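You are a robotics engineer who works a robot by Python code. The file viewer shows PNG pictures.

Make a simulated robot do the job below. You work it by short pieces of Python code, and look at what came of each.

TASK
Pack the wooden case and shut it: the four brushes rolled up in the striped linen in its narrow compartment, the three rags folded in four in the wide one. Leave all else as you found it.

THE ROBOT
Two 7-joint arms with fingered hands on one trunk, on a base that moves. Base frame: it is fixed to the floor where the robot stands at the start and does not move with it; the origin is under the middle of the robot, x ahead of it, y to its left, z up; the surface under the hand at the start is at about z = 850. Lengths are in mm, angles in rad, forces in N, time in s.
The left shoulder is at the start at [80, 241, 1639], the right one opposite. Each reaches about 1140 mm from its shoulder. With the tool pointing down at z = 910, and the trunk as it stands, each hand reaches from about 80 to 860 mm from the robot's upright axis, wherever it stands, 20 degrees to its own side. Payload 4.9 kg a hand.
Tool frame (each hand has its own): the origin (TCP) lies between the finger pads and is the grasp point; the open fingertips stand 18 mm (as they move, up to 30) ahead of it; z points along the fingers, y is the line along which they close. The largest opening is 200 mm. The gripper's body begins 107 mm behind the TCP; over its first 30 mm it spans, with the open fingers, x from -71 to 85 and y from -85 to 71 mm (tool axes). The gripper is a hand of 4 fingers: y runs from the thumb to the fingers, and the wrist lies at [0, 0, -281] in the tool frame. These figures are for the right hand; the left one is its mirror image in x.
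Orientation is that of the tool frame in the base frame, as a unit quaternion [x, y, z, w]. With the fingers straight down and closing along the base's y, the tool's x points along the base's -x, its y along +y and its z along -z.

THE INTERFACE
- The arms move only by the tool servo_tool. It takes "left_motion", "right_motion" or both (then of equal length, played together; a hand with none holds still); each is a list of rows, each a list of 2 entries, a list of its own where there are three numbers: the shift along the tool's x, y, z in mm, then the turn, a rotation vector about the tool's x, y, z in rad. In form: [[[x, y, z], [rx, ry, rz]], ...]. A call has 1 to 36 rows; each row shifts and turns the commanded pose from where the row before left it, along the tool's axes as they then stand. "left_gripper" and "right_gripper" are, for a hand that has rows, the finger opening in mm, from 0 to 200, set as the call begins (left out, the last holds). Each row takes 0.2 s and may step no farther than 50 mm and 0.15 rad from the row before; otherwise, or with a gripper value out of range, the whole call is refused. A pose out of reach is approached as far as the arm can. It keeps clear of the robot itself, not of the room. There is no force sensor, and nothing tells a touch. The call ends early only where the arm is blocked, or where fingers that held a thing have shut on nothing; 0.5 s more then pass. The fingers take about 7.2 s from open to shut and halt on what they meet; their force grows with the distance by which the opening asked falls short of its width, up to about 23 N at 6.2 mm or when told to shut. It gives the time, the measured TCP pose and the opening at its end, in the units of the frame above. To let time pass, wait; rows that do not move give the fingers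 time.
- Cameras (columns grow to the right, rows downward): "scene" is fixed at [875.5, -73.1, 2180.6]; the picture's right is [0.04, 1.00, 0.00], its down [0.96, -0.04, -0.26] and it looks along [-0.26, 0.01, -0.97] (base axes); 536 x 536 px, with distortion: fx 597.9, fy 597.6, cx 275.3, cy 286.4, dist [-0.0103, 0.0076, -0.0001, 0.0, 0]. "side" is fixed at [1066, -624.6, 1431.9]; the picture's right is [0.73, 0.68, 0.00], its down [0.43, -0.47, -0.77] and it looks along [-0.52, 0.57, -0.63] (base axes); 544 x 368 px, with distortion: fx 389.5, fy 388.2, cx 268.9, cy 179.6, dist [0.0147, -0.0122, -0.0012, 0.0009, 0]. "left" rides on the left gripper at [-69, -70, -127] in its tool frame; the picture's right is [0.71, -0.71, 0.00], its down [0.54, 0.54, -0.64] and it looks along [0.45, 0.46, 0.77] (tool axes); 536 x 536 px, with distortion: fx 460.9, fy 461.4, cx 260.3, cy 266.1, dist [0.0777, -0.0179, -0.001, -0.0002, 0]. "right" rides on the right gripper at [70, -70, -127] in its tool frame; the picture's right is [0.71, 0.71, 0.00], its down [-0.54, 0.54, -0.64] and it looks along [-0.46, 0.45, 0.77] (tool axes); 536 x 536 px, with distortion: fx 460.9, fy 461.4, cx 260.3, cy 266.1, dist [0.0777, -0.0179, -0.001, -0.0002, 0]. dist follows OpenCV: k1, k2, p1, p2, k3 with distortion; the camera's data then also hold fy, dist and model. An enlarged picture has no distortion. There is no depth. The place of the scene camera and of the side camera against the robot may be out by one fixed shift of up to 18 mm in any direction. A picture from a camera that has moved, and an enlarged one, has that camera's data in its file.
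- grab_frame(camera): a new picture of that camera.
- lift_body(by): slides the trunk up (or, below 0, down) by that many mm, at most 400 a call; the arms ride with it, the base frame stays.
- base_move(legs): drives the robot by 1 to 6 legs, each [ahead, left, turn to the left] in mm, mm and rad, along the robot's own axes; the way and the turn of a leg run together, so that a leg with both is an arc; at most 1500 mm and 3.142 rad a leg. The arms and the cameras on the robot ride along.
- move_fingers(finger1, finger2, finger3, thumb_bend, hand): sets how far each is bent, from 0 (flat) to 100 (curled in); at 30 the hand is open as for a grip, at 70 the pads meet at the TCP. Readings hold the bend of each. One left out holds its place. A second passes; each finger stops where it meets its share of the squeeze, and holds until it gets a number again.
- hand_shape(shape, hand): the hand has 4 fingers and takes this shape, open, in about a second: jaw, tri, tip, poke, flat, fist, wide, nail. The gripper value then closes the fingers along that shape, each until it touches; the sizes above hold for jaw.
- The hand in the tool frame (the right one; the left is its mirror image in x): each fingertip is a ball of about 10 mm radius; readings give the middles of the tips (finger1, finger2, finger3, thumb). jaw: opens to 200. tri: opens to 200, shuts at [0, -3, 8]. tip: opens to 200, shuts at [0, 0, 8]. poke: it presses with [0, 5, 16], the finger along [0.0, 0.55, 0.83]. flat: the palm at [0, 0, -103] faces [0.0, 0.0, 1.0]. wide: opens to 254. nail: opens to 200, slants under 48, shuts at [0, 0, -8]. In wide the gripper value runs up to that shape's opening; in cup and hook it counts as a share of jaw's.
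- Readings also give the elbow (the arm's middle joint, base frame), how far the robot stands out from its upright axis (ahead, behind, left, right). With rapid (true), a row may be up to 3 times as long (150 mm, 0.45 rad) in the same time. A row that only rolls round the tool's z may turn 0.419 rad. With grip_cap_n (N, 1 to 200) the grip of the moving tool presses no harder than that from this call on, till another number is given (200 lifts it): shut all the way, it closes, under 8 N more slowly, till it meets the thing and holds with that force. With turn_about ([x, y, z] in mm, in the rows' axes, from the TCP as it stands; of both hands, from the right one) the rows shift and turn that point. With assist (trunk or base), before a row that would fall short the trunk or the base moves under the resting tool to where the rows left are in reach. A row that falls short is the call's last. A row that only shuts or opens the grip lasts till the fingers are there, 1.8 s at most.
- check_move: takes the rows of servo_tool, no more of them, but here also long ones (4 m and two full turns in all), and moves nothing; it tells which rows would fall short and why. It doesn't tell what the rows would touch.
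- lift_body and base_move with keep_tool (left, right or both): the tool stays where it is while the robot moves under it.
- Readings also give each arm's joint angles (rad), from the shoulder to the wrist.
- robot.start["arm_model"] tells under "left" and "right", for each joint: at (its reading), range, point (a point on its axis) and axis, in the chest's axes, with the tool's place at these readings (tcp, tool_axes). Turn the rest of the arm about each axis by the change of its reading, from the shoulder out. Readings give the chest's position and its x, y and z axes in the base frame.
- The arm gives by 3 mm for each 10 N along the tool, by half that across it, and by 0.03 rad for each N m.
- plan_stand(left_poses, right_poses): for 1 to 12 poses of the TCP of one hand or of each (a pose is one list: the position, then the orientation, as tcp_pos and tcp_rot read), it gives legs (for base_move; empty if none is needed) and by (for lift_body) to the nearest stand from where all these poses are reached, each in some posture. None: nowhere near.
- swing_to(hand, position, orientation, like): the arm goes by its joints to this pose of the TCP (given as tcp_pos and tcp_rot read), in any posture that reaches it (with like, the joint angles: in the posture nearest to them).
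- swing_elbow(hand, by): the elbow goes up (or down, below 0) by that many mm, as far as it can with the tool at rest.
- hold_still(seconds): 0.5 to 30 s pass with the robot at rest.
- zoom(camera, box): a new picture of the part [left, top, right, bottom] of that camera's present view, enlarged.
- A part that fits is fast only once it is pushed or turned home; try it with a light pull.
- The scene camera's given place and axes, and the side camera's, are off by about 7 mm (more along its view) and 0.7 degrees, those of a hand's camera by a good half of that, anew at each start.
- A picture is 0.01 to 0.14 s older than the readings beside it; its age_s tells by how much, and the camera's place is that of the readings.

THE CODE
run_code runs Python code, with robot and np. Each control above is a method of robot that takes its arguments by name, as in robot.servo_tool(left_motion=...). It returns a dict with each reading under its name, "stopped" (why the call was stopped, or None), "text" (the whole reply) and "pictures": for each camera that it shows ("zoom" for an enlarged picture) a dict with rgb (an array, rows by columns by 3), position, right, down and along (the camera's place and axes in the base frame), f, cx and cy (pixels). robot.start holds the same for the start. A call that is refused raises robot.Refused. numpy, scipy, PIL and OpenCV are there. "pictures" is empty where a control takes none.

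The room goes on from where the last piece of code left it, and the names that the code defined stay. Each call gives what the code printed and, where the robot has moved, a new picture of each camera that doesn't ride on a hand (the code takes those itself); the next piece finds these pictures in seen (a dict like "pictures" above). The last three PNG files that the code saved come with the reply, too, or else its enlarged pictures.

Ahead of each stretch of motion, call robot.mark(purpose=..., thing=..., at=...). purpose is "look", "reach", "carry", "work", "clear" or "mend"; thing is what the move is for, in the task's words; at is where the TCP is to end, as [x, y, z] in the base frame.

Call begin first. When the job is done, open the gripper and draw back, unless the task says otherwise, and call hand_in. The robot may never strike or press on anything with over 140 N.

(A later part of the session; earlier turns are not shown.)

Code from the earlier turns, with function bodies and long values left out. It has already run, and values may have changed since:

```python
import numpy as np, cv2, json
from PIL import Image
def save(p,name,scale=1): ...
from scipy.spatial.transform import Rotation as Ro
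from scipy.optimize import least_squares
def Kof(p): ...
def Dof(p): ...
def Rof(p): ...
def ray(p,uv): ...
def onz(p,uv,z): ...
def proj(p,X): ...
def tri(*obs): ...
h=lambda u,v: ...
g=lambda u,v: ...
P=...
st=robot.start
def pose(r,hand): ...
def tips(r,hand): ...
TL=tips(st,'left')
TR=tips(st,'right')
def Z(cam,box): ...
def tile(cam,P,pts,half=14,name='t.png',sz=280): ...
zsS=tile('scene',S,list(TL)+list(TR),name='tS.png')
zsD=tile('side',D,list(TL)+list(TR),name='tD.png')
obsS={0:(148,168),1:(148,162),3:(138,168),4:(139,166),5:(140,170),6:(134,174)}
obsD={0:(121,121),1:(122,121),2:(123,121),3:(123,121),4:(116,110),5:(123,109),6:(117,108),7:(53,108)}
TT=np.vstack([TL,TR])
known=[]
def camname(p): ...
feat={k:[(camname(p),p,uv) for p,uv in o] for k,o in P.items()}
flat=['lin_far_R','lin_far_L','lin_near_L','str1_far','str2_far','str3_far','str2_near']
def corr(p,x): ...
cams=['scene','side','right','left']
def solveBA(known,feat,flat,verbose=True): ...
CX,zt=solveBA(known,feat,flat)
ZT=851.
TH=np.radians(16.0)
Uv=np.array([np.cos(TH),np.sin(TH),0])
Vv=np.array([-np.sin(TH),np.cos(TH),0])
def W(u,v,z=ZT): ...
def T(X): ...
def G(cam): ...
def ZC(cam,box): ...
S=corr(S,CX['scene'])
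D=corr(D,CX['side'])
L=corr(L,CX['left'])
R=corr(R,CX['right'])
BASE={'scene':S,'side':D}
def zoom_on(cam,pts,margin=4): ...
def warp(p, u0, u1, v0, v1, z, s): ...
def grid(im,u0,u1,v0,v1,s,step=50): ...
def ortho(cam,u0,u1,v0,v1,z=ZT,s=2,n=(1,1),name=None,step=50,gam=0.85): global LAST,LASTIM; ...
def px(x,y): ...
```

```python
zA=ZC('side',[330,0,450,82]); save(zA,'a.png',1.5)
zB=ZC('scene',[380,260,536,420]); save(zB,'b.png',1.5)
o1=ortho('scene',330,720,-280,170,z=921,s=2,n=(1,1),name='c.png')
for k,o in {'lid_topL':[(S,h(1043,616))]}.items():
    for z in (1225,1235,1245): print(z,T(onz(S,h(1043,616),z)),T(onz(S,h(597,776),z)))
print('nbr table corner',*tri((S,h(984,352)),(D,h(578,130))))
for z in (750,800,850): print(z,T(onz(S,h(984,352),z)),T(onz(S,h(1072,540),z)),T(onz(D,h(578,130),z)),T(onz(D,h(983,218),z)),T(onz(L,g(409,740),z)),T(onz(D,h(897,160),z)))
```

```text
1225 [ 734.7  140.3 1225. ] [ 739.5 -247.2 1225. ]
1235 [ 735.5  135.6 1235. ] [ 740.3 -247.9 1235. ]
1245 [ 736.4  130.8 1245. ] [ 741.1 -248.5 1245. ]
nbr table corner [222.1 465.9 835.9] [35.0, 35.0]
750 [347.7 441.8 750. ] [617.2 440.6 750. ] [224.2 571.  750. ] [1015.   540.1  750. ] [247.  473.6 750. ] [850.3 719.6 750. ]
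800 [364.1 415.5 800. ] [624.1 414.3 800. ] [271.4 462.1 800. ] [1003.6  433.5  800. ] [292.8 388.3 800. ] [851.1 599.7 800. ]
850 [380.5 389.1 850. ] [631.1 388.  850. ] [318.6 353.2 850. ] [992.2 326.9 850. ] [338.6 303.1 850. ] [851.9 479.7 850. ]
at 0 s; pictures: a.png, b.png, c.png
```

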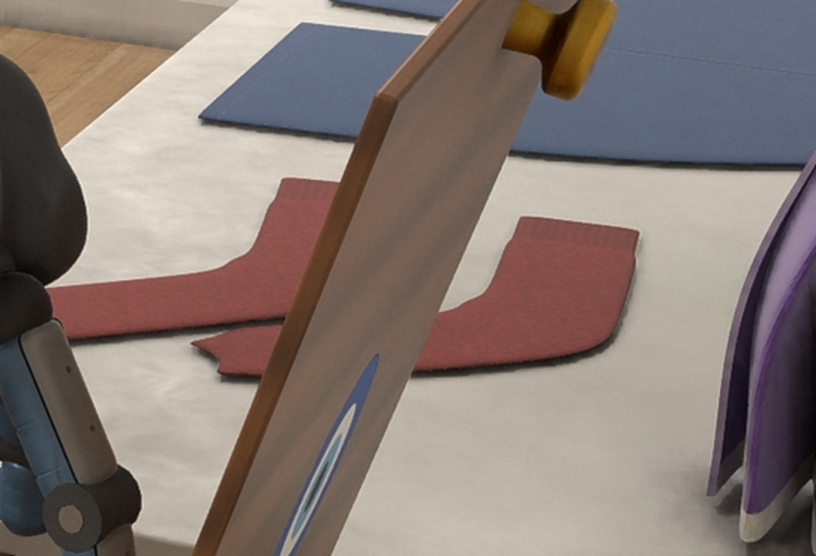

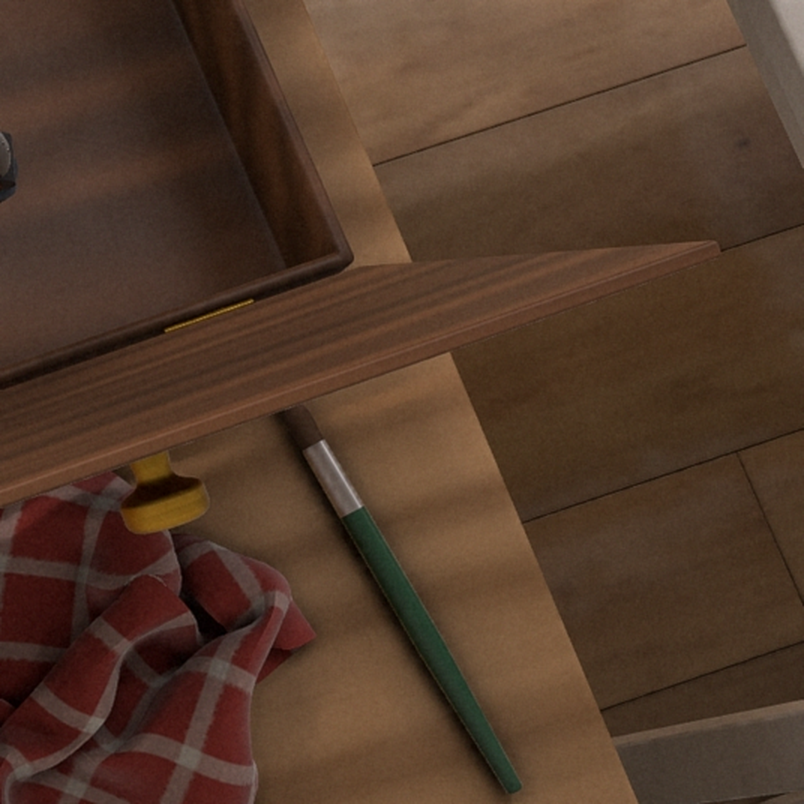

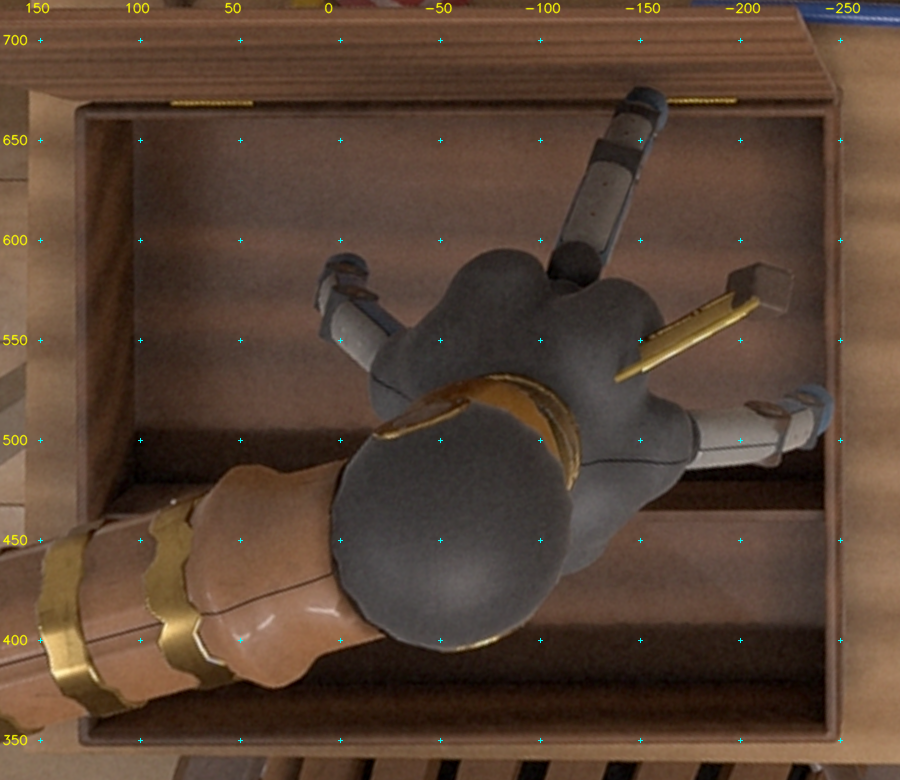

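```python
AM=robot.start['arm_model']; cur=dict(robot.start)
RT=Ro.from_rotvec([0,0,TH])
def ori(yaw,lean=0,ldir=0):
    a=np.radians(yaw); y=np.array([np.cos(a),np.sin(a),0]); z=np.array([0,0,-1.]); M=Ro.from_matrix(np.c_[np.cross(y,z),y,z])
    b=np.radians(ldir); ax=np.cross([0,0,1.],[np.cos(b),np.sin(b),0])
    return Ro.from_rotvec(ax*np.radians(lean))*M      # in table axes; wrist leans toward ldir
def tp(hand,r=None):
    p,q=pose(r or cur,hand); return T(p),RT.inv()*q
def chest(r=None):
    r=r or cur; return T(r['chest position']),RT.inv().as_matrix()@np.array(r['chest axes']).T
def fk(hand,q,ch):
    m=AM[hand]; Rm=np.eye(3);t=np.zeros(3);pts=[]
    for i in range(7):
        a=np.array(m['axis'][i]);a=a/np.linalg.norm(a);p=np.array(m['point'][i]); pts.append(Rm@p+t)
        Ri=Ro.from_rotvec(a*(q[i]-m['at'][i])).as_matrix(); t=Rm@(p-Ri@p)+t; Rm=Rm@Ri
    c,C=ch
    return C@(Rm@np.array(m['tcp'])+t)+c, Ro.from_matrix(C@Rm@np.array(m['tool_axes']).T), np.array(pts)@C.T+c
def ik(hand,p,q,ch,q0,w=3.):
    rg=np.array(AM[hand]['range']); q0=np.clip(q0,rg[:,0]+.02,rg[:,1]-.02)
    def f(x):
        P_,Q_,_=fk(hand,x,ch); return np.r_[P_-p,300*(Q_*q.inv()).as_rotvec(),w*(x-q0)]
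    o=least_squares(f,q0,bounds=(rg[:,0]+.01,rg[:,1]-.01),max_nfev=40); return o.x,np.linalg.norm(o.fun[:6])
def chest_at(u,v,hd,z): return np.array([u,v,z],float),Ro.from_rotvec([0,0,np.radians(hd)]).as_matrix()
LIDA=np.radians(102)
def dlid(X):
    X=np.atleast_2d(X); e=np.array([-np.cos(LIDA),0,np.sin(LIDA)]); n=np.array([np.sin(LIDA),0,np.cos(LIDA)])
    d=X-np.array([671,0,921.]); a=d@e;b=d@n
    return np.linalg.norm(np.c_[a-np.clip(a,0,325),b-np.clip(b,-4,8),X[:,1]-np.clip(X[:,1],-249,133)],axis=1)
def dbox(X,lo,hi): X=np.atleast_2d(X); return np.linalg.norm(X-np.clip(X,lo,hi),axis=1)
def dcase(X): return dbox(X,[349,-249,800],[671,133,921])
def handspheres(hand,p,q,op=60):
    s=[([0,0,-136],72),([0,0,-190],45),([0,0,-230],42),([0,0,-281],44),([70 if hand=='right' else -70,-70,-127],20)]
    r=op/2+10
    for d in ([1,0],[0,1],[-1,0],[0,-1]):
        for t in (0,.33,.66,1): rr=r+(60-r)*t+10*np.sin(np.pi*t); s.append(([d[0]*rr,d[1]*rr,14-115*t],11+4*(t>0)))
    return p+q.apply(np.array([a for a,b in s],float)),np.array([b for a,b in s],float)
def clear(hand,qj,ch,op=60):
    p,q,pts=fk(hand,qj,ch); X,r=handspheres(hand,p,q,op)
    fa=np.linspace(pts[3],pts[5],14)
    return dict(lid_hand=round((dlid(X)-r).min()),lid_arm=round((dlid(fa)-44).min()),case=round((dcase(X)-r).min()),elbow=pts[3].round())
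for hnd in('left','right'):
    p,q,pts=fk(hnd,cur[hnd+'_joint angles'],chest()); print(p,tp(hnd)[0],pts[3],T(cur[hnd+'_elbow']),clear(hnd,cur[hnd+'_joint angles'],chest(),200))
ortho('scene',680,920,40,190,z=857,s=4,name='a.png',step=20);
ortho('side',680,920,40,190,z=857,s=4,name='b.png',step=20);
c0,C0=chest()
for dv,dz in [(0,-150),(0,-250),(0,-350),(100,-250),(100,-350)]:
  for lean in (0,6):
    ch=(c0+[0,dv,dz],C0); qj,e=ik('left',np.array([825,120,875.]),ori(52,lean,90),ch,cur['left_joint angles'])
    print(dv,dz,lean,round(e,1),np.round(qj,2).tolist(),clear('left',qj,ch))
```

```text
[ 568.1 -132.1 1032.2] [ 571.8 -134.7 1030.3] [ 425.1  257.6 1292.1] [ 425.4  257.7 1292. ] {'lid_hand': 3, 'lid_arm': 138, 'case': 86, 'elbow': array([ 425.,  258., 1292.])}
[ 409.  -614.4 1073.9] [ 412.  -617.3 1070.6] [  -4.8 -582.6 1333.3] [  -4.7 -582.3 1333. ] {'lid_hand': 351, 'lid_arm': 459, 'case': 283, 'elbow': array([  -5., -583., 1333.])}
0 -150 0 0.1 [0.77, 0.93, -1.4, 1.17, 0.92, -1.46, 1.57] {'lid_hand': 50, 'lid_arm': -3, 'case': 94, 'elbow': array([ 483.,  344., 1227.])}
0 -150 6 0.1 [0.81, 0.9, -1.36, 1.18, 0.97, -1.42, 1.5] {'lid_hand': 51, 'lid_arm': 18, 'case': 95, 'elbow': array([ 470.,  355., 1217.])}
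0 -250 0 0.1 [0.81, 1.0, -1.35, 1.34, 0.97, -1.63, 1.63] {'lid_hand': 50, 'lid_arm': 4, 'case': 94, 'elbow': array([ 493.,  369., 1156.])}
0 -250 6 0.1 [0.85, 0.97, -1.31, 1.35, 1.01, -1.59, 1.58] {'lid_hand': 51, 'lid_arm': 23, 'case': 95, 'elbow': array([ 480.,  379., 1144.])}
0 -350 0 0.0 [0.81, 1.09, -1.26, 1.44, 1.04, -1.78, 1.68] {'lid_hand': 50, 'lid_arm': 10, 'case': 94, 'elbow': array([ 509.,  380., 1091.])}
0 -350 6 0.1 [0.85, 1.05, -1.22, 1.46, 1.08, -1.74, 1.64] {'lid_hand': 51, 'lid_arm': 27, 'case': 95, 'elbow': array([ 496.,  391., 1078.])}
100 -250 0 0.1 [0.62, 1.02, -1.32, 1.26, 0.97, -1.61, 1.74] {'lid_hand': 50, 'lid_arm': 13, 'case': 94, 'elbow': array([ 520.,  402., 1163.])}
100 -250 6 0.1 [0.67, 0.98, -1.29, 1.28, 1.0, -1.57, 1.69] {'lid_hand': 51, 'lid_arm': 30, 'case': 95, 'elbow': array([ 509.,  418., 1151.])}
100 -350 0 0.1 [0.63, 1.1, -1.24, 1.36, 1.04, -1.76, 1.79] {'lid_hand': 50, 'lid_arm': 17, 'case': 94, 'elbow': array([ 537.,  413., 1099.])}
100 -350 6 0.1 [0.68, 1.07, -1.21, 1.39, 1.07, -1.71, 1.76] {'lid_hand': 51, 'lid_arm': 34, 'case': 95, 'elbow': array([ 526.,  428., 1085.])}
at 0 s; pictures: a.png, b.png
```

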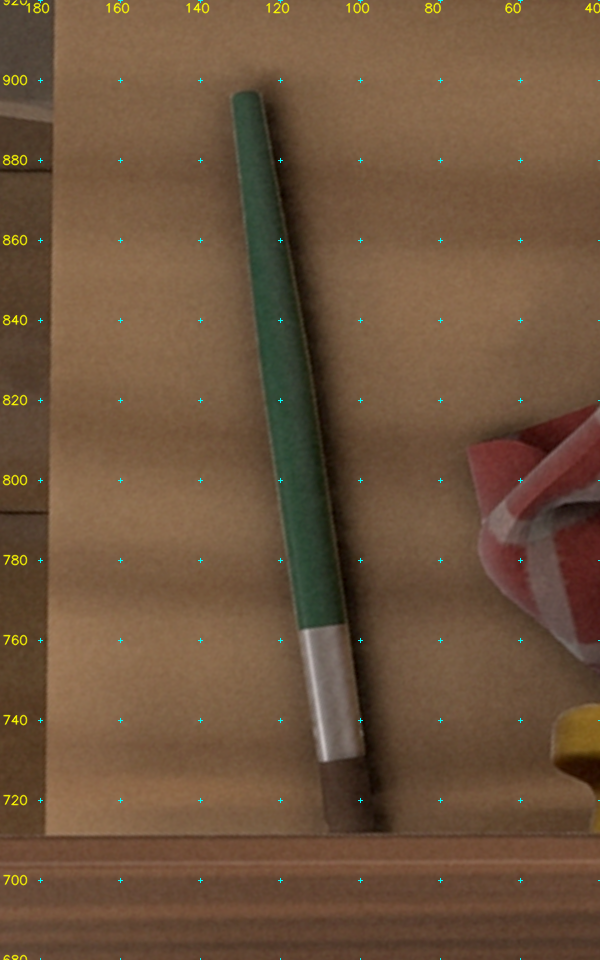

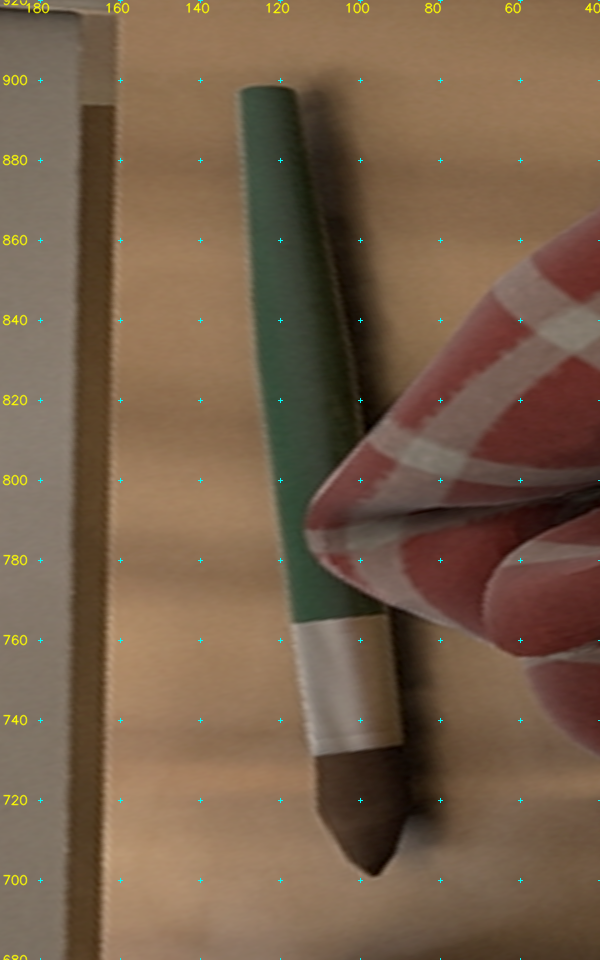

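```python
def ik_el(hand,p,q,ch,q0,el,we=0.02):
    rg=np.array(AM[hand]['range']); q0=np.clip(q0,rg[:,0]+.02,rg[:,1]-.02)
    def f(x):
        P_,Q_,pts=fk(hand,x,ch); return np.r_[P_-p,300*(Q_*q.inv()).as_rotvec(),we*(pts[3]-el),.3*(x-q0)]
    o=least_squares(f,q0,bounds=(rg[:,0]+.03,rg[:,1]-.03),max_nfev=60); return o.x,np.linalg.norm(o.fun[:6])
def fq(q): return np.round(np.array(q,float),2).tolist()
for du,dv,hd,dz in [(0,0,-16,-200),(0,0,-16,-300),(50,80,-16,-250),(70,100,-25,-250),(70,100,-25,-150),(80,120,-16,-250),(80,120,-35,-250)]:
    ch=chest_at(c0[0]+du,c0[1]+dv,hd,c0[2]+dz)
    for ez in (1100,1250,1400):
        qj,e=ik_el('left',np.array([840,120,865.]),ori(53),ch,cur['left_joint angles'],np.array([600,600,ez]))
        print(du,dv,hd,dz,ez,round(e,1),fq(qj),clear('left',qj,ch))
print(c0)
import inspect
print([m for m in dir(robot) if not m.startswith('_')])
```

```text
0 0 -16 -200 1100 0.1 [0.77, 1.06, -1.51, 1.18, 1.07, -1.43, 1.63] {'lid_hand': 66, 'lid_arm': 9, 'case': 107, 'elbow': array([ 508.,  357., 1222.])}
0 0 -16 -200 1250 0.1 [0.76, 1.21, -1.76, 1.18, 1.3, -1.28, 1.7] {'lid_hand': 66, 'lid_arm': 12, 'case': 107, 'elbow': array([ 532.,  366., 1276.])}
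0 0 -16 -200 1400 0.1 [0.71, 1.37, -2.0, 1.18, 1.54, -1.1, 1.73] {'lid_hand': 66, 'lid_arm': 12, 'case': 107, 'elbow': array([ 555.,  356., 1333.])}
0 0 -16 -300 1100 0.1 [0.81, 1.19, -1.52, 1.33, 1.19, -1.53, 1.72] {'lid_hand': 66, 'lid_arm': 17, 'case': 107, 'elbow': array([ 523.,  386., 1177.])}
0 0 -16 -300 1250 0.1 [0.8, 1.38, -1.77, 1.33, 1.43, -1.34, 1.77] {'lid_hand': 66, 'lid_arm': 19, 'case': 107, 'elbow': array([ 543.,  392., 1247.])}
0 0 -16 -300 1400 0.1 [0.74, 1.55, -2.01, 1.33, 1.67, -1.14, 1.77] {'lid_hand': 66, 'lid_arm': 17, 'case': 107, 'elbow': array([ 560.,  376., 1314.])}
50 80 -16 -250 1100 0.1 [0.74, 1.06, -1.5, 1.4, 1.06, -1.55, 1.85] {'lid_hand': 66, 'lid_arm': 30, 'case': 107, 'elbow': array([ 563.,  427., 1173.])}
50 80 -16 -250 1250 0.1 [0.73, 1.26, -1.75, 1.4, 1.29, -1.35, 1.93] {'lid_hand': 66, 'lid_arm': 34, 'case': 107, 'elbow': array([ 593.,  438., 1246.])}
50 80 -16 -250 1400 0.1 [0.67, 1.46, -2.01, 1.4, 1.53, -1.13, 1.97] {'lid_hand': 66, 'lid_arm': 33, 'case': 107, 'elbow': array([ 618.,  422., 1324.])}
70 100 -25 -250 1100 0.1 [1.0, 1.02, -1.55, 1.58, 1.02, -1.6, 1.94] {'lid_hand': 66, 'lid_arm': 38, 'case': 107, 'elbow': array([ 591.,  452., 1156.])}
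70 100 -25 -250 1250 0.1 [0.97, 1.24, -1.78, 1.58, 1.23, -1.38, 2.04] {'lid_hand': 66, 'lid_arm': 42, 'case': 107, 'elbow': array([ 628.,  465., 1236.])}
70 100 -25 -250 1400 0.1 [0.9, 1.46, -2.01, 1.58, 1.45, -1.14, 2.1] {'lid_hand': 66, 'lid_arm': 42, 'case': 107, 'elbow': array([ 659.,  448., 1324.])}
70 100 -25 -150 1100 0.1 [0.97, 0.88, -1.55, 1.42, 0.88, -1.49, 1.84] {'lid_hand': 66, 'lid_arm': 29, 'case': 107, 'elbow': array([ 564.,  424., 1204.])}
70 100 -25 -150 1250 0.1 [0.95, 1.06, -1.77, 1.42, 1.08, -1.33, 1.94] {'lid_hand': 66, 'lid_arm': 35, 'case': 107, 'elbow': array([ 601.,  439., 1262.])}
70 100 -25 -150 1400 0.1 [0.88, 1.25, -1.99, 1.42, 1.29, -1.13, 2.03] {'lid_hand': 66, 'lid_arm': 38, 'case': 107, 'elbow': array([ 640.,  432., 1332.])}
80 120 -16 -250 1100 0.1 [0.71, 1.02, -1.48, 1.47, 1.01, -1.59, 1.93] {'lid_hand': 66, 'lid_arm': 38, 'case': 107, 'elbow': array([ 589.,  450., 1158.])}
80 120 -16 -250 1250 0.1 [0.7, 1.24, -1.74, 1.47, 1.25, -1.38, 2.03] {'lid_hand': 66, 'lid_arm': 41, 'case': 107, 'elbow': array([ 624.,  463., 1237.])}
80 120 -16 -250 1400 0.1 [0.63, 1.46, -2.0, 1.47, 1.5, -1.13, 2.08] {'lid_hand': 66, 'lid_arm': 41, 'case': 107, 'elbow': array([ 652.,  445., 1323.])}
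80 120 -35 -250 1100 0.1 [1.26, 1.0, -1.6, 1.72, 1.0, -1.63, 1.99] {'lid_hand': 66, 'lid_arm': 42, 'case': 107, 'elbow': array([ 609.,  465., 1144.])}
80 120 -35 -250 1250 0.1 [1.22, 1.22, -1.81, 1.72, 1.19, -1.41, 2.1] {'lid_hand': 66, 'lid_arm': 46, 'case': 107, 'elbow': array([ 650.,  480., 1228.])}
80 120 -35 -250 1400 0.1 [1.14, 1.46, -2.02, 1.72, 1.38, -1.15, 2.18] {'lid_hand': 66, 'lid_arm': 47, 'case': 107, 'elbow': array([ 686.,  463., 1321.])}
[   5.2   -4.1 1638.4]
['Refused', 'start']
at 0 s; pictures: none, as the robot has not moved
```

```python
from scipy.spatial.transform import Slerp
from scipy.ndimage import gaussian_filter1d
CMD={h_:tp(h_) for h_ in('left','right')}
def sync(*hs):
    for h_ in hs or ('left','right'): CMD[h_]=tp(h_)
def upd(r):
    global cur
    for k,v in r.items():
        if k!='pictures': cur[k]=v
    return r
def dense(start,wps,blend):
    # wps: (pos, rot or None, step mm per row). Returns dense poses and the time (rows) of each piece
    Ps=[np.array(start[0],float)];Qs=[start[1]];Vs=[]
    for w_ in wps:
        p=np.array(w_[0],float);q=w_[1] if len(w_)>1 and w_[1] is not None else Qs[-1];v=w_[2] if len(w_)>2 else 45
        p0,q0=Ps[-1],Qs[-1];rv=(q*q0.inv()).as_rotvec();n=max(1,int(np.ceil(max(np.linalg.norm(p-p0),300*np.linalg.norm(rv)))))
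        for i in range(1,n+1): Ps.append(p0+(p-p0)*i/n);Qs.append(Ro.from_rotvec(rv*i/n)*q0);Vs.append(v)
    Ps=np.array(Ps);Qq=np.array([q.as_quat() for q in Qs])
    for i in range(1,len(Qq)):
        if Qq[i]@Qq[i-1]<0: Qq[i]*=-1
    A=np.c_[Ps,Qq];N=len(A);B=A.copy();Vp=np.r_[Vs[0],Vs].astype(float)
    for i in range(N):
        k=int(min(blend*min(1,Vp[max(0,i-10):i+10].min()/40),i,N-1-i))
        if k>0: B[i]=A[i-k:i+k+1].mean(0)
    return B[:,:3],Ro.from_quat(B[:,3:]),np.array(Vs,float)
def timed(start,wps,blend=30,acc=16,wmax=.135):
    Ps,Qs,Vs=dense(start,wps,blend)
    dp=np.linalg.norm(np.diff(Ps,axis=0),axis=1);da=(Qs[1:]*Qs[:-1].inv()).magnitude();ds=np.maximum(np.maximum(dp,300*da),1e-6)
    v=np.minimum(Vs*ds/np.maximum(dp,1e-9),wmax*ds/np.maximum(da,1e-9));v=np.minimum(v,48)
    v[0]=min(v[0],8)
    for i in range(1,len(v)): v[i]=min(v[i],np.sqrt(v[i-1]**2+2*acc*ds[i]))
    v[-1]=min(v[-1],6)
    for i in range(len(v)-2,-1,-1): v[i]=min(v[i],np.sqrt(v[i+1]**2+2*acc*ds[i]))
    return Ps,Qs,np.r_[0,np.cumsum(ds/v)]
def sample(tr,n):
    Ps,Qs,t=tr;ts=np.linspace(0,t[-1],n+1)[1:];ts[-1]=t[-1]
    return list(zip(np.c_[[np.interp(ts,t,Ps[:,i]) for i in range(3)]].T,Slerp(t,Qs)(ts)))
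def plan(left=None,right=None,blend=30,nmin=1,**kw):
    trs={h_:timed(CMD[h_],w_,blend,**kw) for h_,w_ in(('left',left),('right',right)) if w_}
    n=max(nmin,max(int(np.ceil(t[2][-1])) for t in trs.values()))
    return {h_:sample(t,n) for h_,t in trs.items()}
def torows(start,ps):
    p0,q0=start;rows=[]
    for p,q in ps:
        rows.append([[round(float(a),3) for a in q0.inv().apply(np.array(p)-p0)],[round(float(a),5) for a in (q0.inv()*q).as_rotvec()]]);p0,q0=np.array(p,float),q
    return rows
def status(hs=('left','right')):
    for h_ in hs:
        p,q=tp(h_); print(h_,'tcp',p,'off',p-CMD[h_][0],'ang %.3f'%(q*CMD[h_][1].inv()).magnitude(),'w',cur[h_+'_gripper_width'],cur[h_+'_shape'],'j',fq(cur[h_+'_joint angles']),'el',T(cur[h_+'_elbow']).round())
def play(pl,lg=None,rg=None,quiet=False,**kw):
    n=len(next(iter(pl.values())));k=int(np.ceil(n/36));m=int(np.ceil(n/k))
    for i in range(0,n,m):
        a=dict(kw)
        for h_,ps in pl.items():
            a[h_+'_motion']=torows(CMD[h_],ps[i:i+m]);gv=lg if h_=='left' else rg
            if gv is not None and i==0: a[h_+'_gripper']=float(gv)
        r=upd(robot.servo_tool(**a))
        for h_,ps in pl.items(): p,q=ps[i:i+m][-1];CMD[h_]=(np.array(p,float),q)
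        if r['stopped']:
            print('STOPPED',r['stopped']);status(pl.keys());sync(*pl.keys());raise RuntimeError('stopped')
    if not quiet: print('t',cur['time_s'],'rows',n);status(pl.keys())
    return r
def go(left=None,right=None,lg=None,rg=None,blend=30,nmin=1,quiet=False,**kw): return play(plan(left,right,blend,nmin),lg,rg,quiet,**kw)
def hold(hs,n): return {h_:[CMD[h_]]*n for h_ in hs}
def mark(purpose,thing,at): robot.mark(purpose=purpose,thing=thing,at=[round(float(a),1) for a in W(*at)])
def simulate(pl,ch=None,op=60,every=2,j0=None):
    ch=ch or chest();out={}
    for h_,ps in pl.items():
        qj=np.array(j0[h_] if j0 else cur[h_+'_joint angles'])
        for i,(p,q) in enumerate(ps):
            qj,e=ik(h_,p,q,ch,qj)
            if i%every==0 or i==len(ps)-1: print(h_,i,np.round(p),'e%.0f'%e,fq(qj),clear(h_,qj,ch,op))
        out[h_]=qj
    return out
def chk(pl):
    a={h_+'_motion':torows(CMD[h_],ps)[:36] for h_,ps in pl.items()}
    return robot.check_move(**a)['text']
pl=plan(left=[([520,-60,1060],None),([545,200,1060],ori(65)),([640,280,1050],ori(58)),([760,285,1010],ori(53,3,90))],right=[([420,-617,1130],None)])
simulate({'left':pl['left']},op=190)
print(chk(pl))
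print(ik('right',np.array([420,-617,1130.]),CMD['right'][1],(c0+[0,0,-270],C0),cur['right_joint angles']))
```

```text
left 0 [ 564. -124. 1035.] e0 [0.62, 0.67, -1.52, 1.71, 0.68, -1.71, 2.57] {'lid_hand': 12, 'lid_arm': 142, 'case': 89, 'elbow': array([ 421.,  265., 1290.])}
left 2 [ 527.  -67. 1056.] e0 [0.86, 0.65, -1.67, 1.92, 0.67, -1.79, 2.58] {'lid_hand': 52, 'lid_arm': 184, 'case': 110, 'elbow': array([ 390.,  321., 1280.])}
left 4 [ 528.   19. 1060.] e0 [1.12, 0.72, -1.83, 2.04, 0.71, -1.76, 2.47] {'lid_hand': 54, 'lid_arm': 186, 'case': 114, 'elbow': array([ 363.,  397., 1295.])}
left 6 [ 536.  106. 1060.] e0 [1.34, 0.82, -1.93, 2.09, 0.76, -1.69, 2.32] {'lid_hand': 48, 'lid_arm': 179, 'case': 114, 'elbow': array([ 333.,  467., 1323.])}
left 8 [ 547.  192. 1060.] e0 [1.5, 0.92, -1.97, 2.09, 0.83, -1.6, 2.14] {'lid_hand': 41, 'lid_arm': 176, 'case': 114, 'elbow': array([ 298.,  523., 1356.])}
left 10 [ 608.  253. 1053.] e0 [1.49, 0.99, -1.9, 1.93, 0.92, -1.51, 1.9] {'lid_hand': 56, 'lid_arm': 154, 'case': 111, 'elbow': array([ 311.,  539., 1383.])}
left 12 [ 685.  282. 1035.] e0 [1.37, 1.02, -1.81, 1.68, 1.0, -1.42, 1.68] {'lid_hand': 36, 'lid_arm': 135, 'case': 108, 'elbow': array([ 353.,  523., 1395.])}
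left 14 [ 749.  285. 1014.] e0 [1.23, 1.02, -1.73, 1.44, 1.07, -1.34, 1.52] {'lid_hand': 50, 'lid_arm': 130, 'case': 96, 'elbow': array([ 397.,  492., 1398.])}
left 15 [ 760.  285. 1010.] e0 [1.2, 1.02, -1.71, 1.39, 1.09, -1.33, 1.48] {'lid_hand': 57, 'lid_arm': 132, 'case': 96, 'elbow': array([ 405.,  485., 1399.])}
every row is in reach
left fingertips at the last pose, as now bent (base frame): [[754.0, 445.0, 1006.0], [691.0, 587.0, 998.0], [548.0, 523.0, 999.0], [612.0, 382.0, 1007.0]]
right fingertips at the last pose, as now bent (base frame): [[464.0, -476.0, 1123.0], [572.0, -367.0, 1123.0], [682.0, -476.0, 1123.0], [573.0, -586.0, 1123.0]]
(array([ 1.3,  1.3, -1.2,  2. ,  1.4, -2. , -1. ]), np.float64(0.0340589351746202))
at 0 s; pictures: scene, side
```

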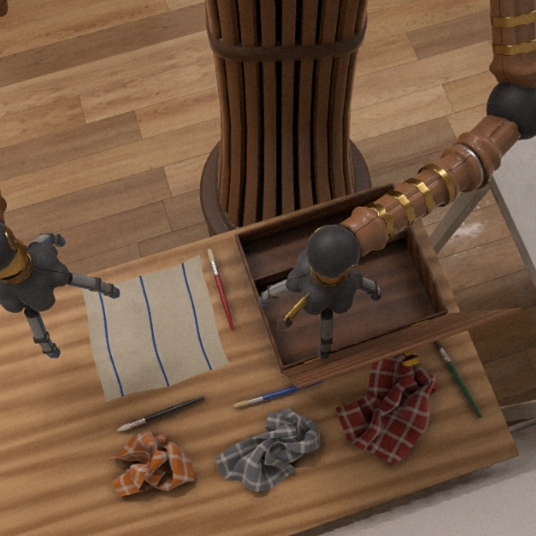

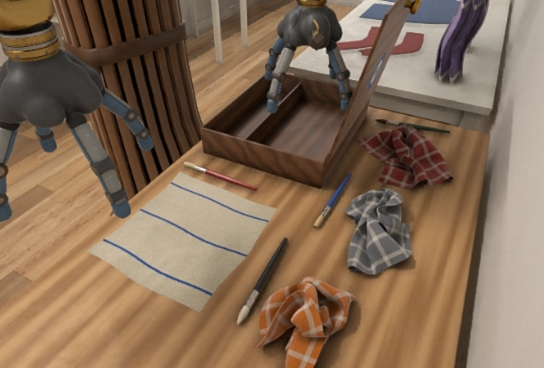

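```python
mark('reach','green brush',[760,285,1010])
go(left=[([520,-60,1060],None),([545,200,1060],ori(65)),([640,280,1050],ori(58)),([760,285,1010],ori(53,3,90))],right=[([430,-617,1030],None)],lg=56,rg=56)
r=upd(robot.lift_body(by=-270,keep_tool='both')); print(r['text'])
status()
```

```text
t 4.4 rows 16
left tcp [ 759.   286.8 1010.3] off [-1.   1.8  0.3] ang 0.004 w 56.5 jaw j [1.22, 1.0, -1.7, 1.41, 1.07, -1.34, 1.48] el [ 397.  488. 1394.]
right tcp [ 429.1 -615.4 1031. ] off [-0.9  1.6  1. ] ang 0.002 w 54.4 jaw j [1.42, 0.8, -1.61, 1.67, 0.8, -1.61, -1.32] el [  12. -575. 1324.]
time_s: 9.0
left_tcp_pos: [650.8, 484.4, 1011.1]
left_tcp_rot: [0.184, 0.982, -0.025, 0.012]
left_gripper_width: 56.5
left_shape: jaw
left_bend: [59.0, 59.0, 59.0, 58.0]
left_fingertips: [[-38.2, -0.4, 8.4], [-0.2, 38.6, 7.8], [37.6, 0.0, 8.4], [0.0, -37.9, 7.8]]
left_joint angles: [1.253, 1.276, -1.461, 1.724, 1.335, -1.681, 1.641]
left_elbow: [253.0, 636.0, 1244.0]
right_tcp_pos: [582.4, -473.2, 1031.8]
right_tcp_rot: [-0.001, 1.0, 0.0, -0.001]
right_gripper_width: 54.4
right_shape: jaw
right_bend: [59.0, 59.0, 59.0, 59.0]
right_fingertips: [[37.3, -0.3, 8.0], [-0.7, 37.4, 8.3], [-36.8, -0.1, 8.0], [-0.7, -37.6, 9.5]]
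right_joint angles: [1.306, 1.038, -1.264, 1.948, 1.141, -2.012, -1.112]
right_elbow: [221.0, -609.0, 1153.0]
trunk travel left (down, up): [-386.0, 454.0]
robot x, y, heading: [2.8, -3.5, -0.0]
stands out: [740.0, 300.0, 720.0, 700.0]
chest position: [5.1, 0.2, 1369.2]
chest axes: [[1.0, 0.0, -0.0038], [0.0, 1.0, -0.0001], [0.0038, 0.0001, 1.0]]
left tcp [ 759.1  286.3 1011.1] off [-0.9  1.3  1.1] ang 0.005 w 56.5 jaw j [1.25, 1.28, -1.46, 1.72, 1.34, -1.68, 1.64] el [ 419.  542. 1244.]
right tcp [ 429.4 -615.4 1031.8] off [-0.6  1.6  1.8] ang 0.000 w 54.4 jaw j [1.31, 1.04, -1.26, 1.95, 1.14, -2.01, -1.11] el [  45. -646. 1153.]
at 9 s; pictures: scene, side
```

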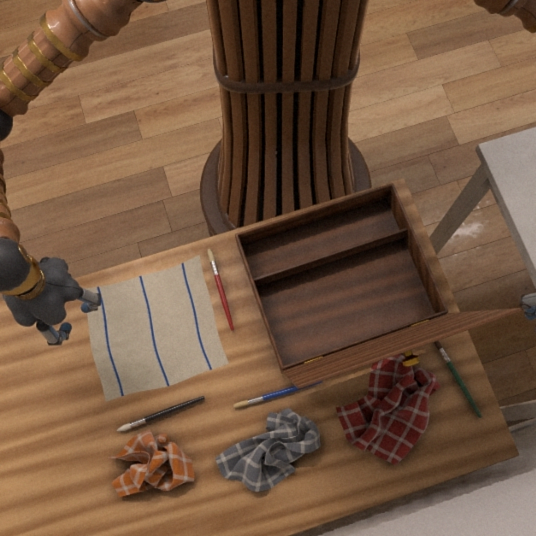

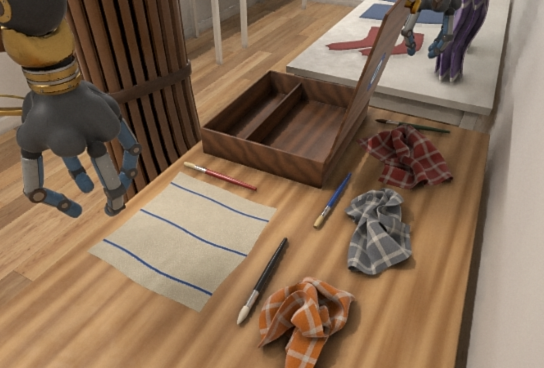

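```python
a=ZC('side',[10,110,150,230]);save(a,'a.png',1.6)
Lp=G('left');Rp=G('right')
Image.fromarray(np.hstack([Lp['rgb'],Rp['rgb']])).save('b.png')
pl=plan(left=[([835,215,935],None),([838,165,905],None,25)])
simulate(pl,op=100)
```

```text
left 0 [ 769.  277. 1001.] e0 [1.21, 1.27, -1.47, 1.68, 1.32, -1.67, 1.64] {'lid_hand': 58, 'lid_arm': 122, 'case': 122, 'elbow': array([ 432.,  531., 1240.])}
left 2 [812. 236. 958.] e0 [1.07, 1.24, -1.49, 1.51, 1.28, -1.6, 1.62] {'lid_hand': 71, 'lid_arm': 91, 'case': 110, 'elbow': array([ 470.,  486., 1227.])}
left 4 [836. 196. 924.] e0 [0.96, 1.22, -1.5, 1.4, 1.25, -1.54, 1.62] {'lid_hand': 71, 'lid_arm': 74, 'case': 113, 'elbow': array([ 495.,  446., 1216.])}
left 6 [838. 165. 905.] e0 [0.91, 1.2, -1.51, 1.37, 1.23, -1.52, 1.65] {'lid_hand': 64, 'lid_arm': 54, 'case': 111, 'elbow': array([ 504.,  425., 1207.])}
at 9 s; pictures: a.png, b.png
```

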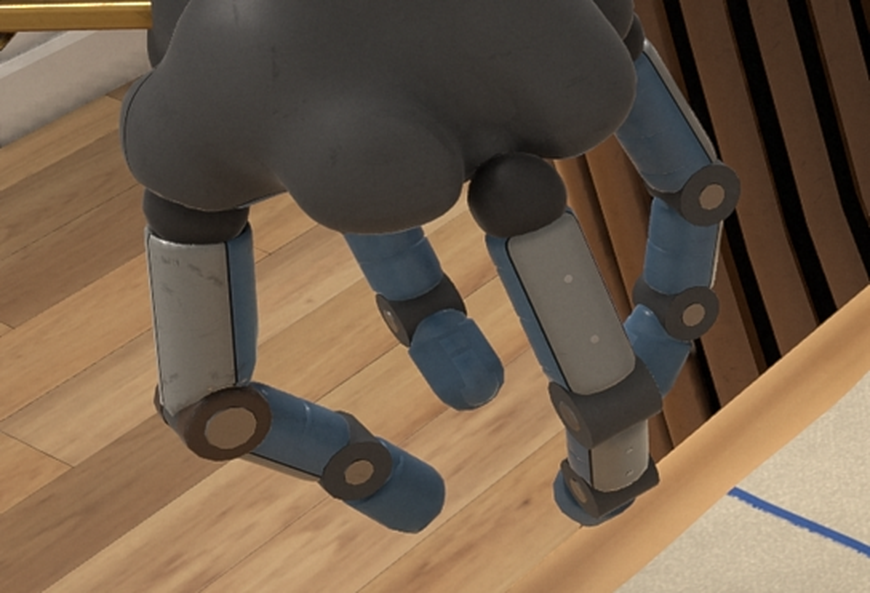

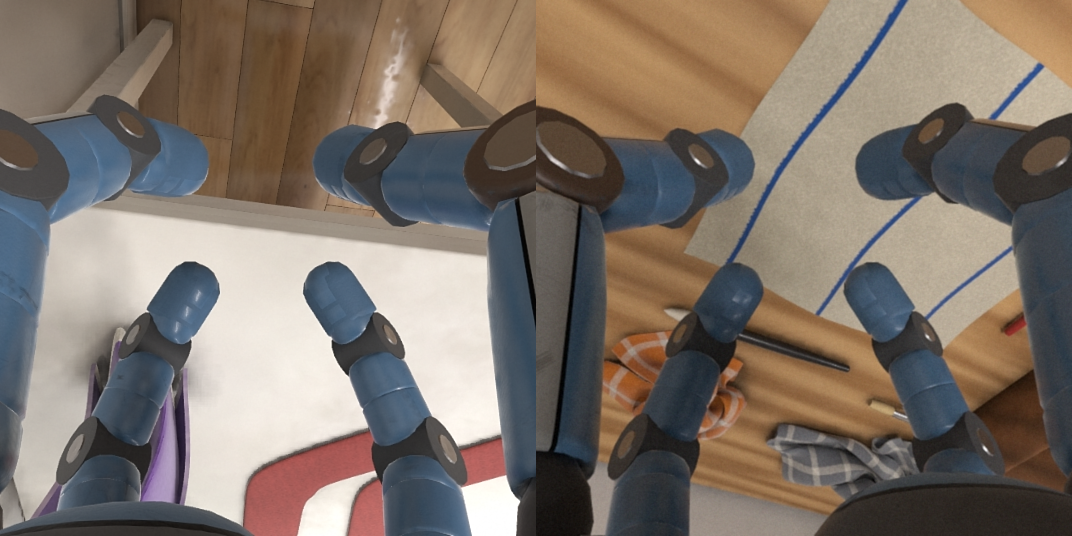

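```python
def tool_ray(hand,p,uv):
    o,d=ray(p,uv);P_,Q_=pose(cur,hand);return Q_.inv().apply(o-P_),Q_.inv().apply(d)
def onplane(o,d,ax,val): return o+d*(val-o[ax])/d[ax]
for nm,uv,ax,val in [('DIP f3',(140,333),1,-11),('PIP f3',(91,460),1,-12),('DIP f2',(391,336),0,11),('PIP f2',(449,453),0,12),('DIP th',(165,156),0,11),('PIP th',(33,160),0,12)]:
    print(nm,onplane(*tool_ray('right',Rp,uv),ax,val))
def drawtips(hand,p,col=(0,255,0)):
    im=p['rgb'].copy()
    for X in tips(cur,hand):
        a,b=proj(p,X)[0];r=10*p['f']/np.linalg.norm(X-p['position']);cv2.circle(im,(int(round(a)),int(round(b))),int(r),col,1,cv2.LINE_AA)
    return im
Image.fromarray(np.hstack([drawtips('left',Lp),drawtips('right',Rp)])[80:400]).resize((1608,480)).save('b.png')
```

```text
DIP f3 [-53.9 -11.  -10.8]
PIP f3 [-61.5 -12.  -57. ]
DIP f2 [11.  58.9 -9.7]
PIP f2 [ 12.   73.2 -50.9]
DIP th [ 11.  -48.6 -10.9]
PIP th [ 12.  -72.7 -48.1]
at 9 s; pictures: b.png
```

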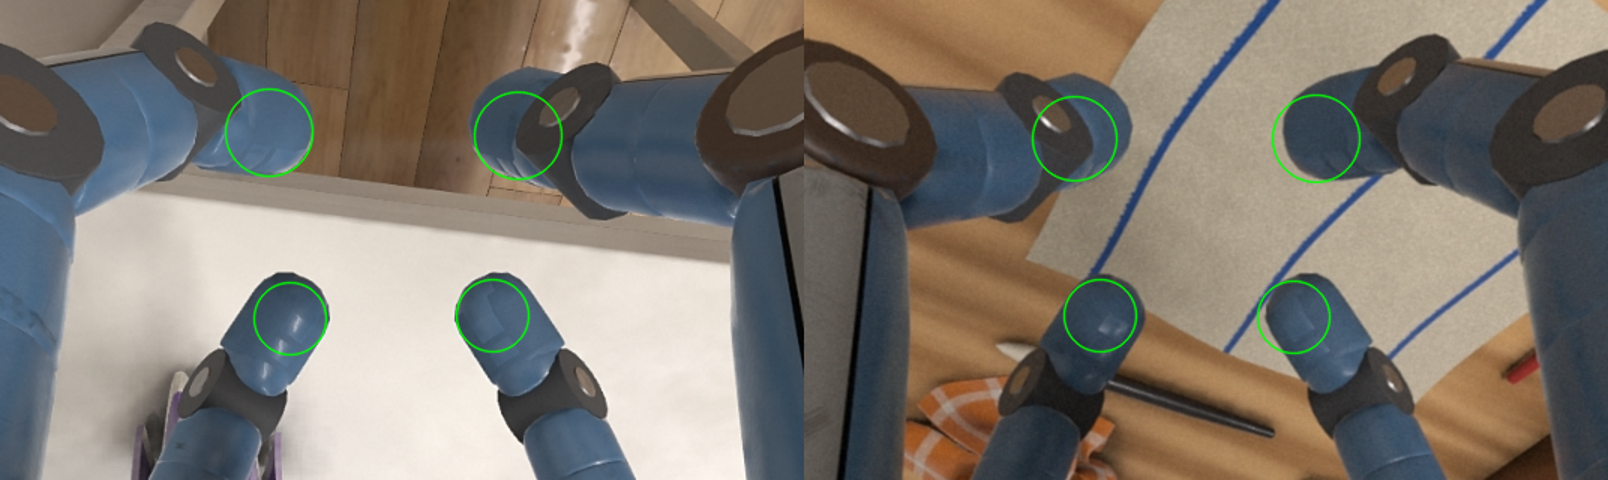

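```python
def handspheres(hand,p,q,op=60):
    s=[([0,0,-136],72),([0,0,-190],45),([0,0,-230],42),([0,0,-281],44),([70 if hand=='right' else -70,-70,-127],20)]
    r=op/2+10
    for d in ([1,0],[0,1],[-1,0],[0,-1]):
        for rr,zz,ra in ((r,8,10),(np.interp(r,[10,37,110],[29,54,111]),np.interp(r,[10,37,110],[-8,-11,-17]),12),(np.interp(r,[10,37,110],[56,72,98]),np.interp(r,[10,37,110],[-42,-50,-58]),14),(np.interp(r,[10,37,110],[57,65,78]),-85,12)): s.append(([d[0]*rr,d[1]*rr,zz],ra))
    return p+q.apply(np.array([a for a,b in s],float)),np.array([b for a,b in s],float)
mark('reach','green brush',[838,140,895])
go(left=[([835,215,935],None),([838,140,895],None,25)])
Lp=G('left'); save(drawtips('left',Lp),'a.png',1.3)
ortho(Lp,740,920,40,190,z=856.5,s=3.5,name='b.png',step=20)
save(ZC('scene',[400,240,536,420]),'c.png',1.2)
print(clear('left',cur['left_joint angles'],chest()))
```

```text
t 11.0 rows 8
left tcp [836.8 141.4 895.9] off [-1.2  1.4  0.9] ang 0.002 w 56.5 jaw j [0.89, 1.19, -1.51, 1.38, 1.22, -1.51, 1.68] el [ 507.  414. 1203.]
{'lid_hand': 56, 'lid_arm': 37, 'case': 108, 'elbow': array([ 507.,  417., 1202.])}
at 11 s; pictures: scene, side, a.png, b.png, c.png
```

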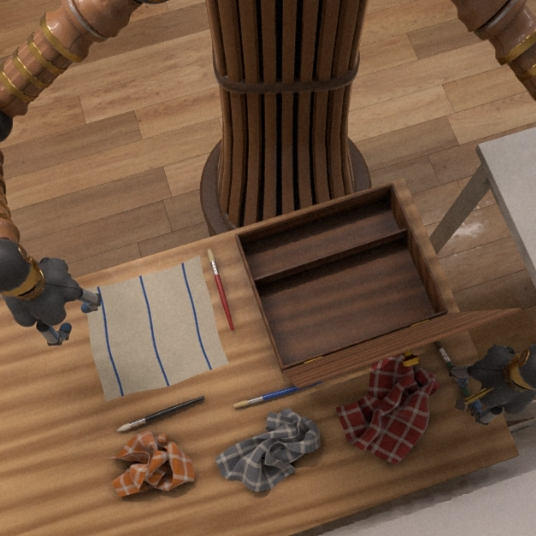

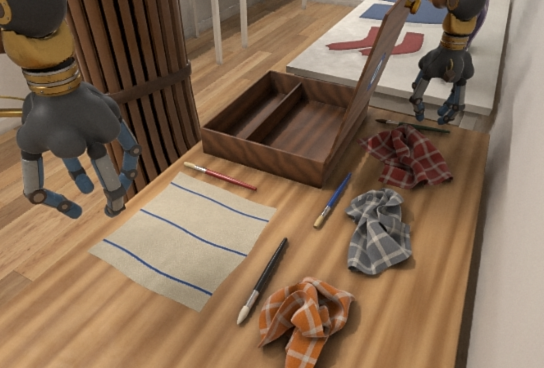

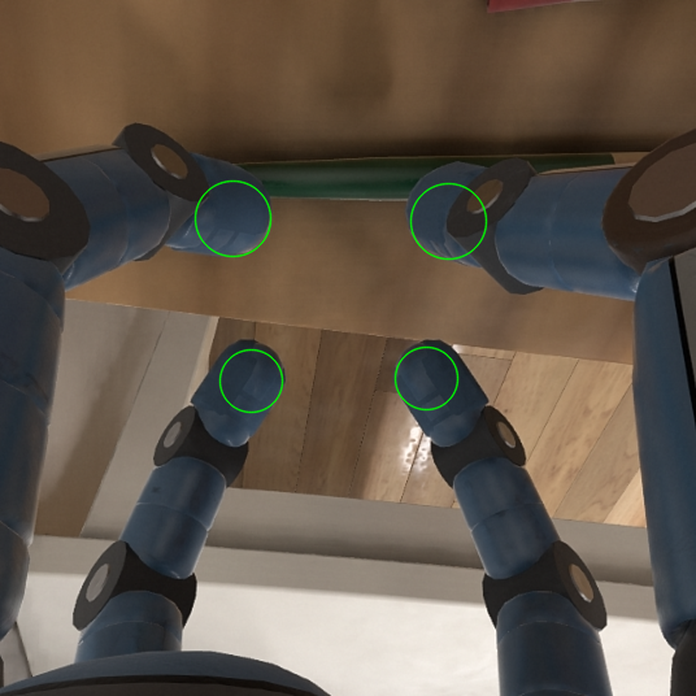

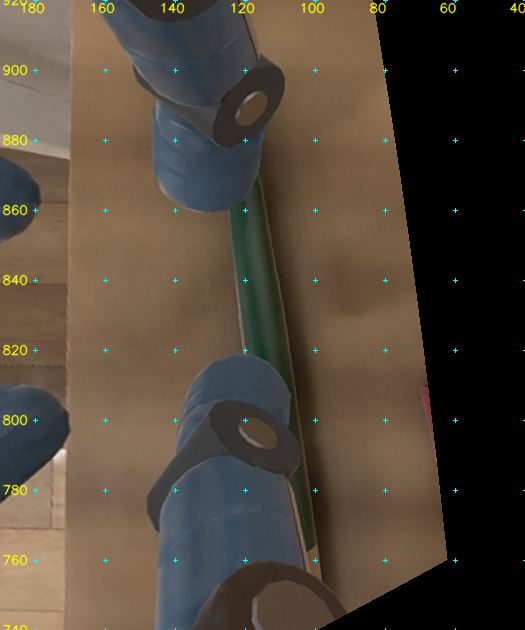

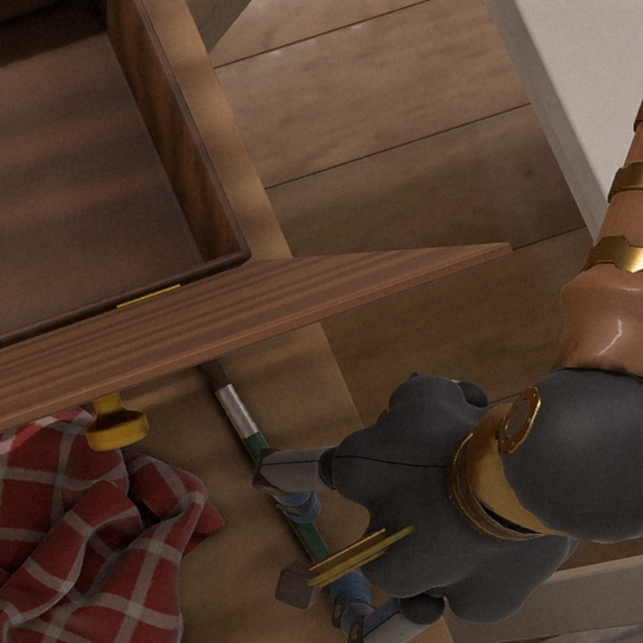

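```python
sync()
def tipz(hand): return T(tips(cur,hand))
mark('reach','green brush',[836,117,869])
go(left=[([836,117,888],ori(53,2,90),15),([836,117,869],None,6)],grip_cap_n=8)
print(tipz('left'),cur['left_fingertips'])
Lp=G('left'); save(drawtips('left',Lp),'a.png',1.3)
save(zoom_on('side',[W(760,117,851),W(900,117,851),W(830,117,930)]),'b.png',1.3)
print(clear('left',cur['left_joint angles'],chest()))
```

```text
t 12.4 rows 6
left tcp [836.6 116.4 870.7] off [ 0.6 -0.6  1.7] ang 0.004 w 56.7 jaw j [0.84, 1.16, -1.52, 1.34, 1.18, -1.5, 1.7] el [ 514.  392. 1190.]
[[866.8  92.8 863.1]
 [858.9 145.3 861.3]
 [806.6 138.8 861.5]
 [813.8  85.9 863.8]] [[-38.2, -0.4, 8.4], [-0.2, 36.7, 8.5], [37.6, 0.0, 8.4], [0.0, -37.9, 7.8]]
{'lid_hand': 56, 'lid_arm': 19, 'case': 94, 'elbow': array([ 513.,  393., 1190.])}
at 12 s; pictures: scene, side, a.png, b.png
```

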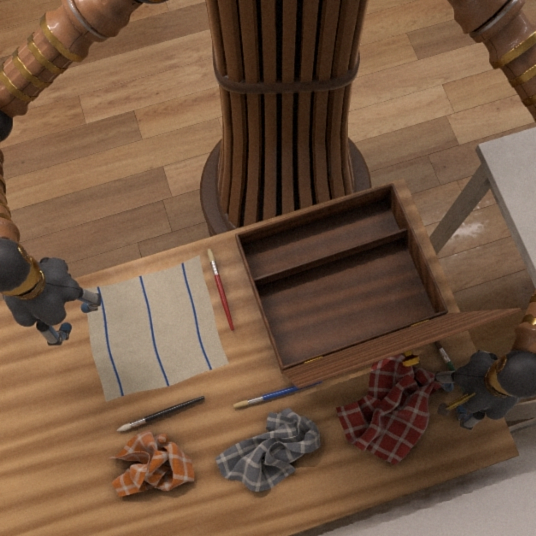

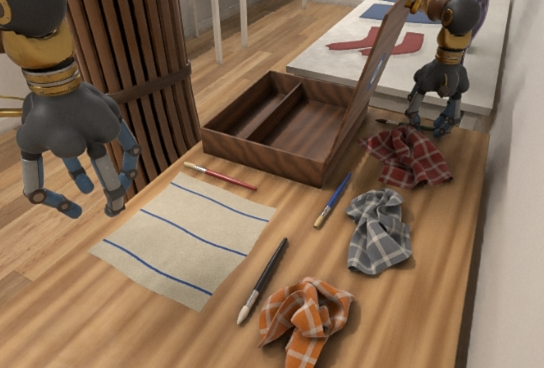

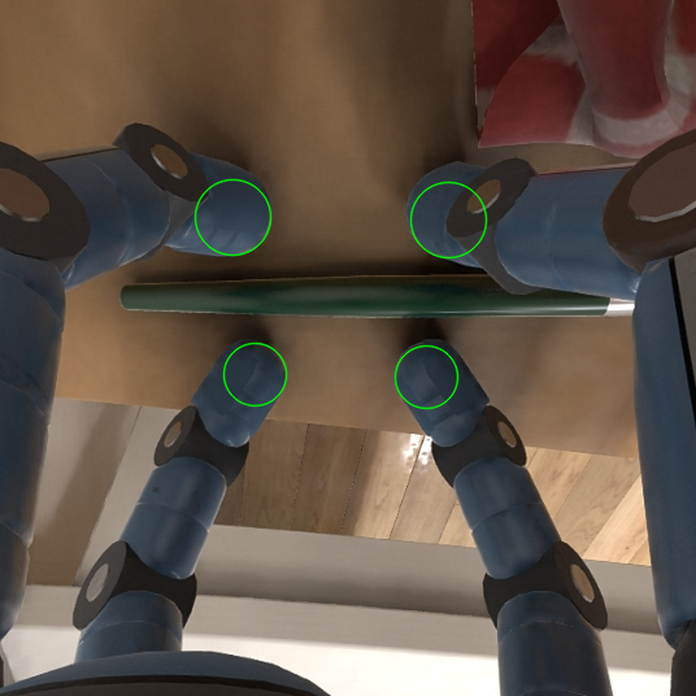

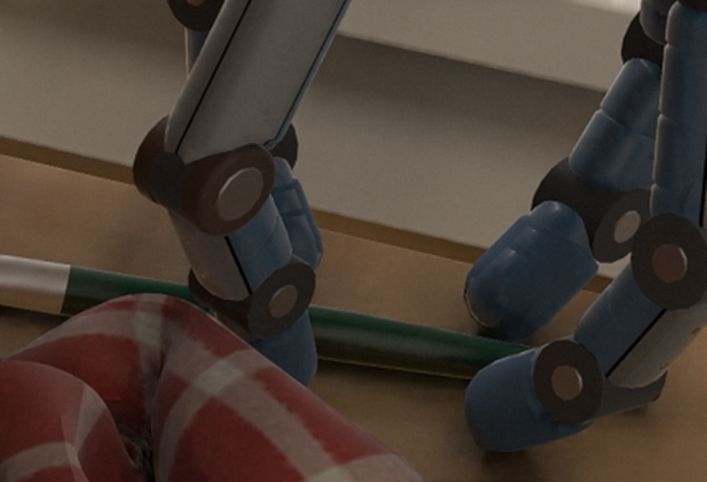

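```python
mark('reach','green brush',[836,117,869])
go(left=[([836,117,869],ori(53,0.8,90),6)],lg=0,nmin=9,grip_cap_n=8)
print(tipz('left'),cur['left_fingertips'])
Lp=G('left'); save(drawtips('left',Lp),'a.png',1.0)
```

```text
t 14.9 rows 9
left tcp [836.5 116.  870.5] off [ 0.5 -1.   1.5] ang 0.006 w 19.5 jaw j [0.83, 1.16, -1.53, 1.34, 1.17, -1.5, 1.72] el [ 516.  388. 1192.]
[[846.8 107.3 864.6]
 [845.6 130.6 864.7]
 [825.3 127.5 864.1]
 [827.9 104.2 864. ]] [[-13.4, -0.7, 6.1], [1.6, 17.1, 5.7], [15.9, 2.4, 6.2], [-0.2, -14.6, 6.6]]
at 15 s; pictures: scene, side, a.png
```

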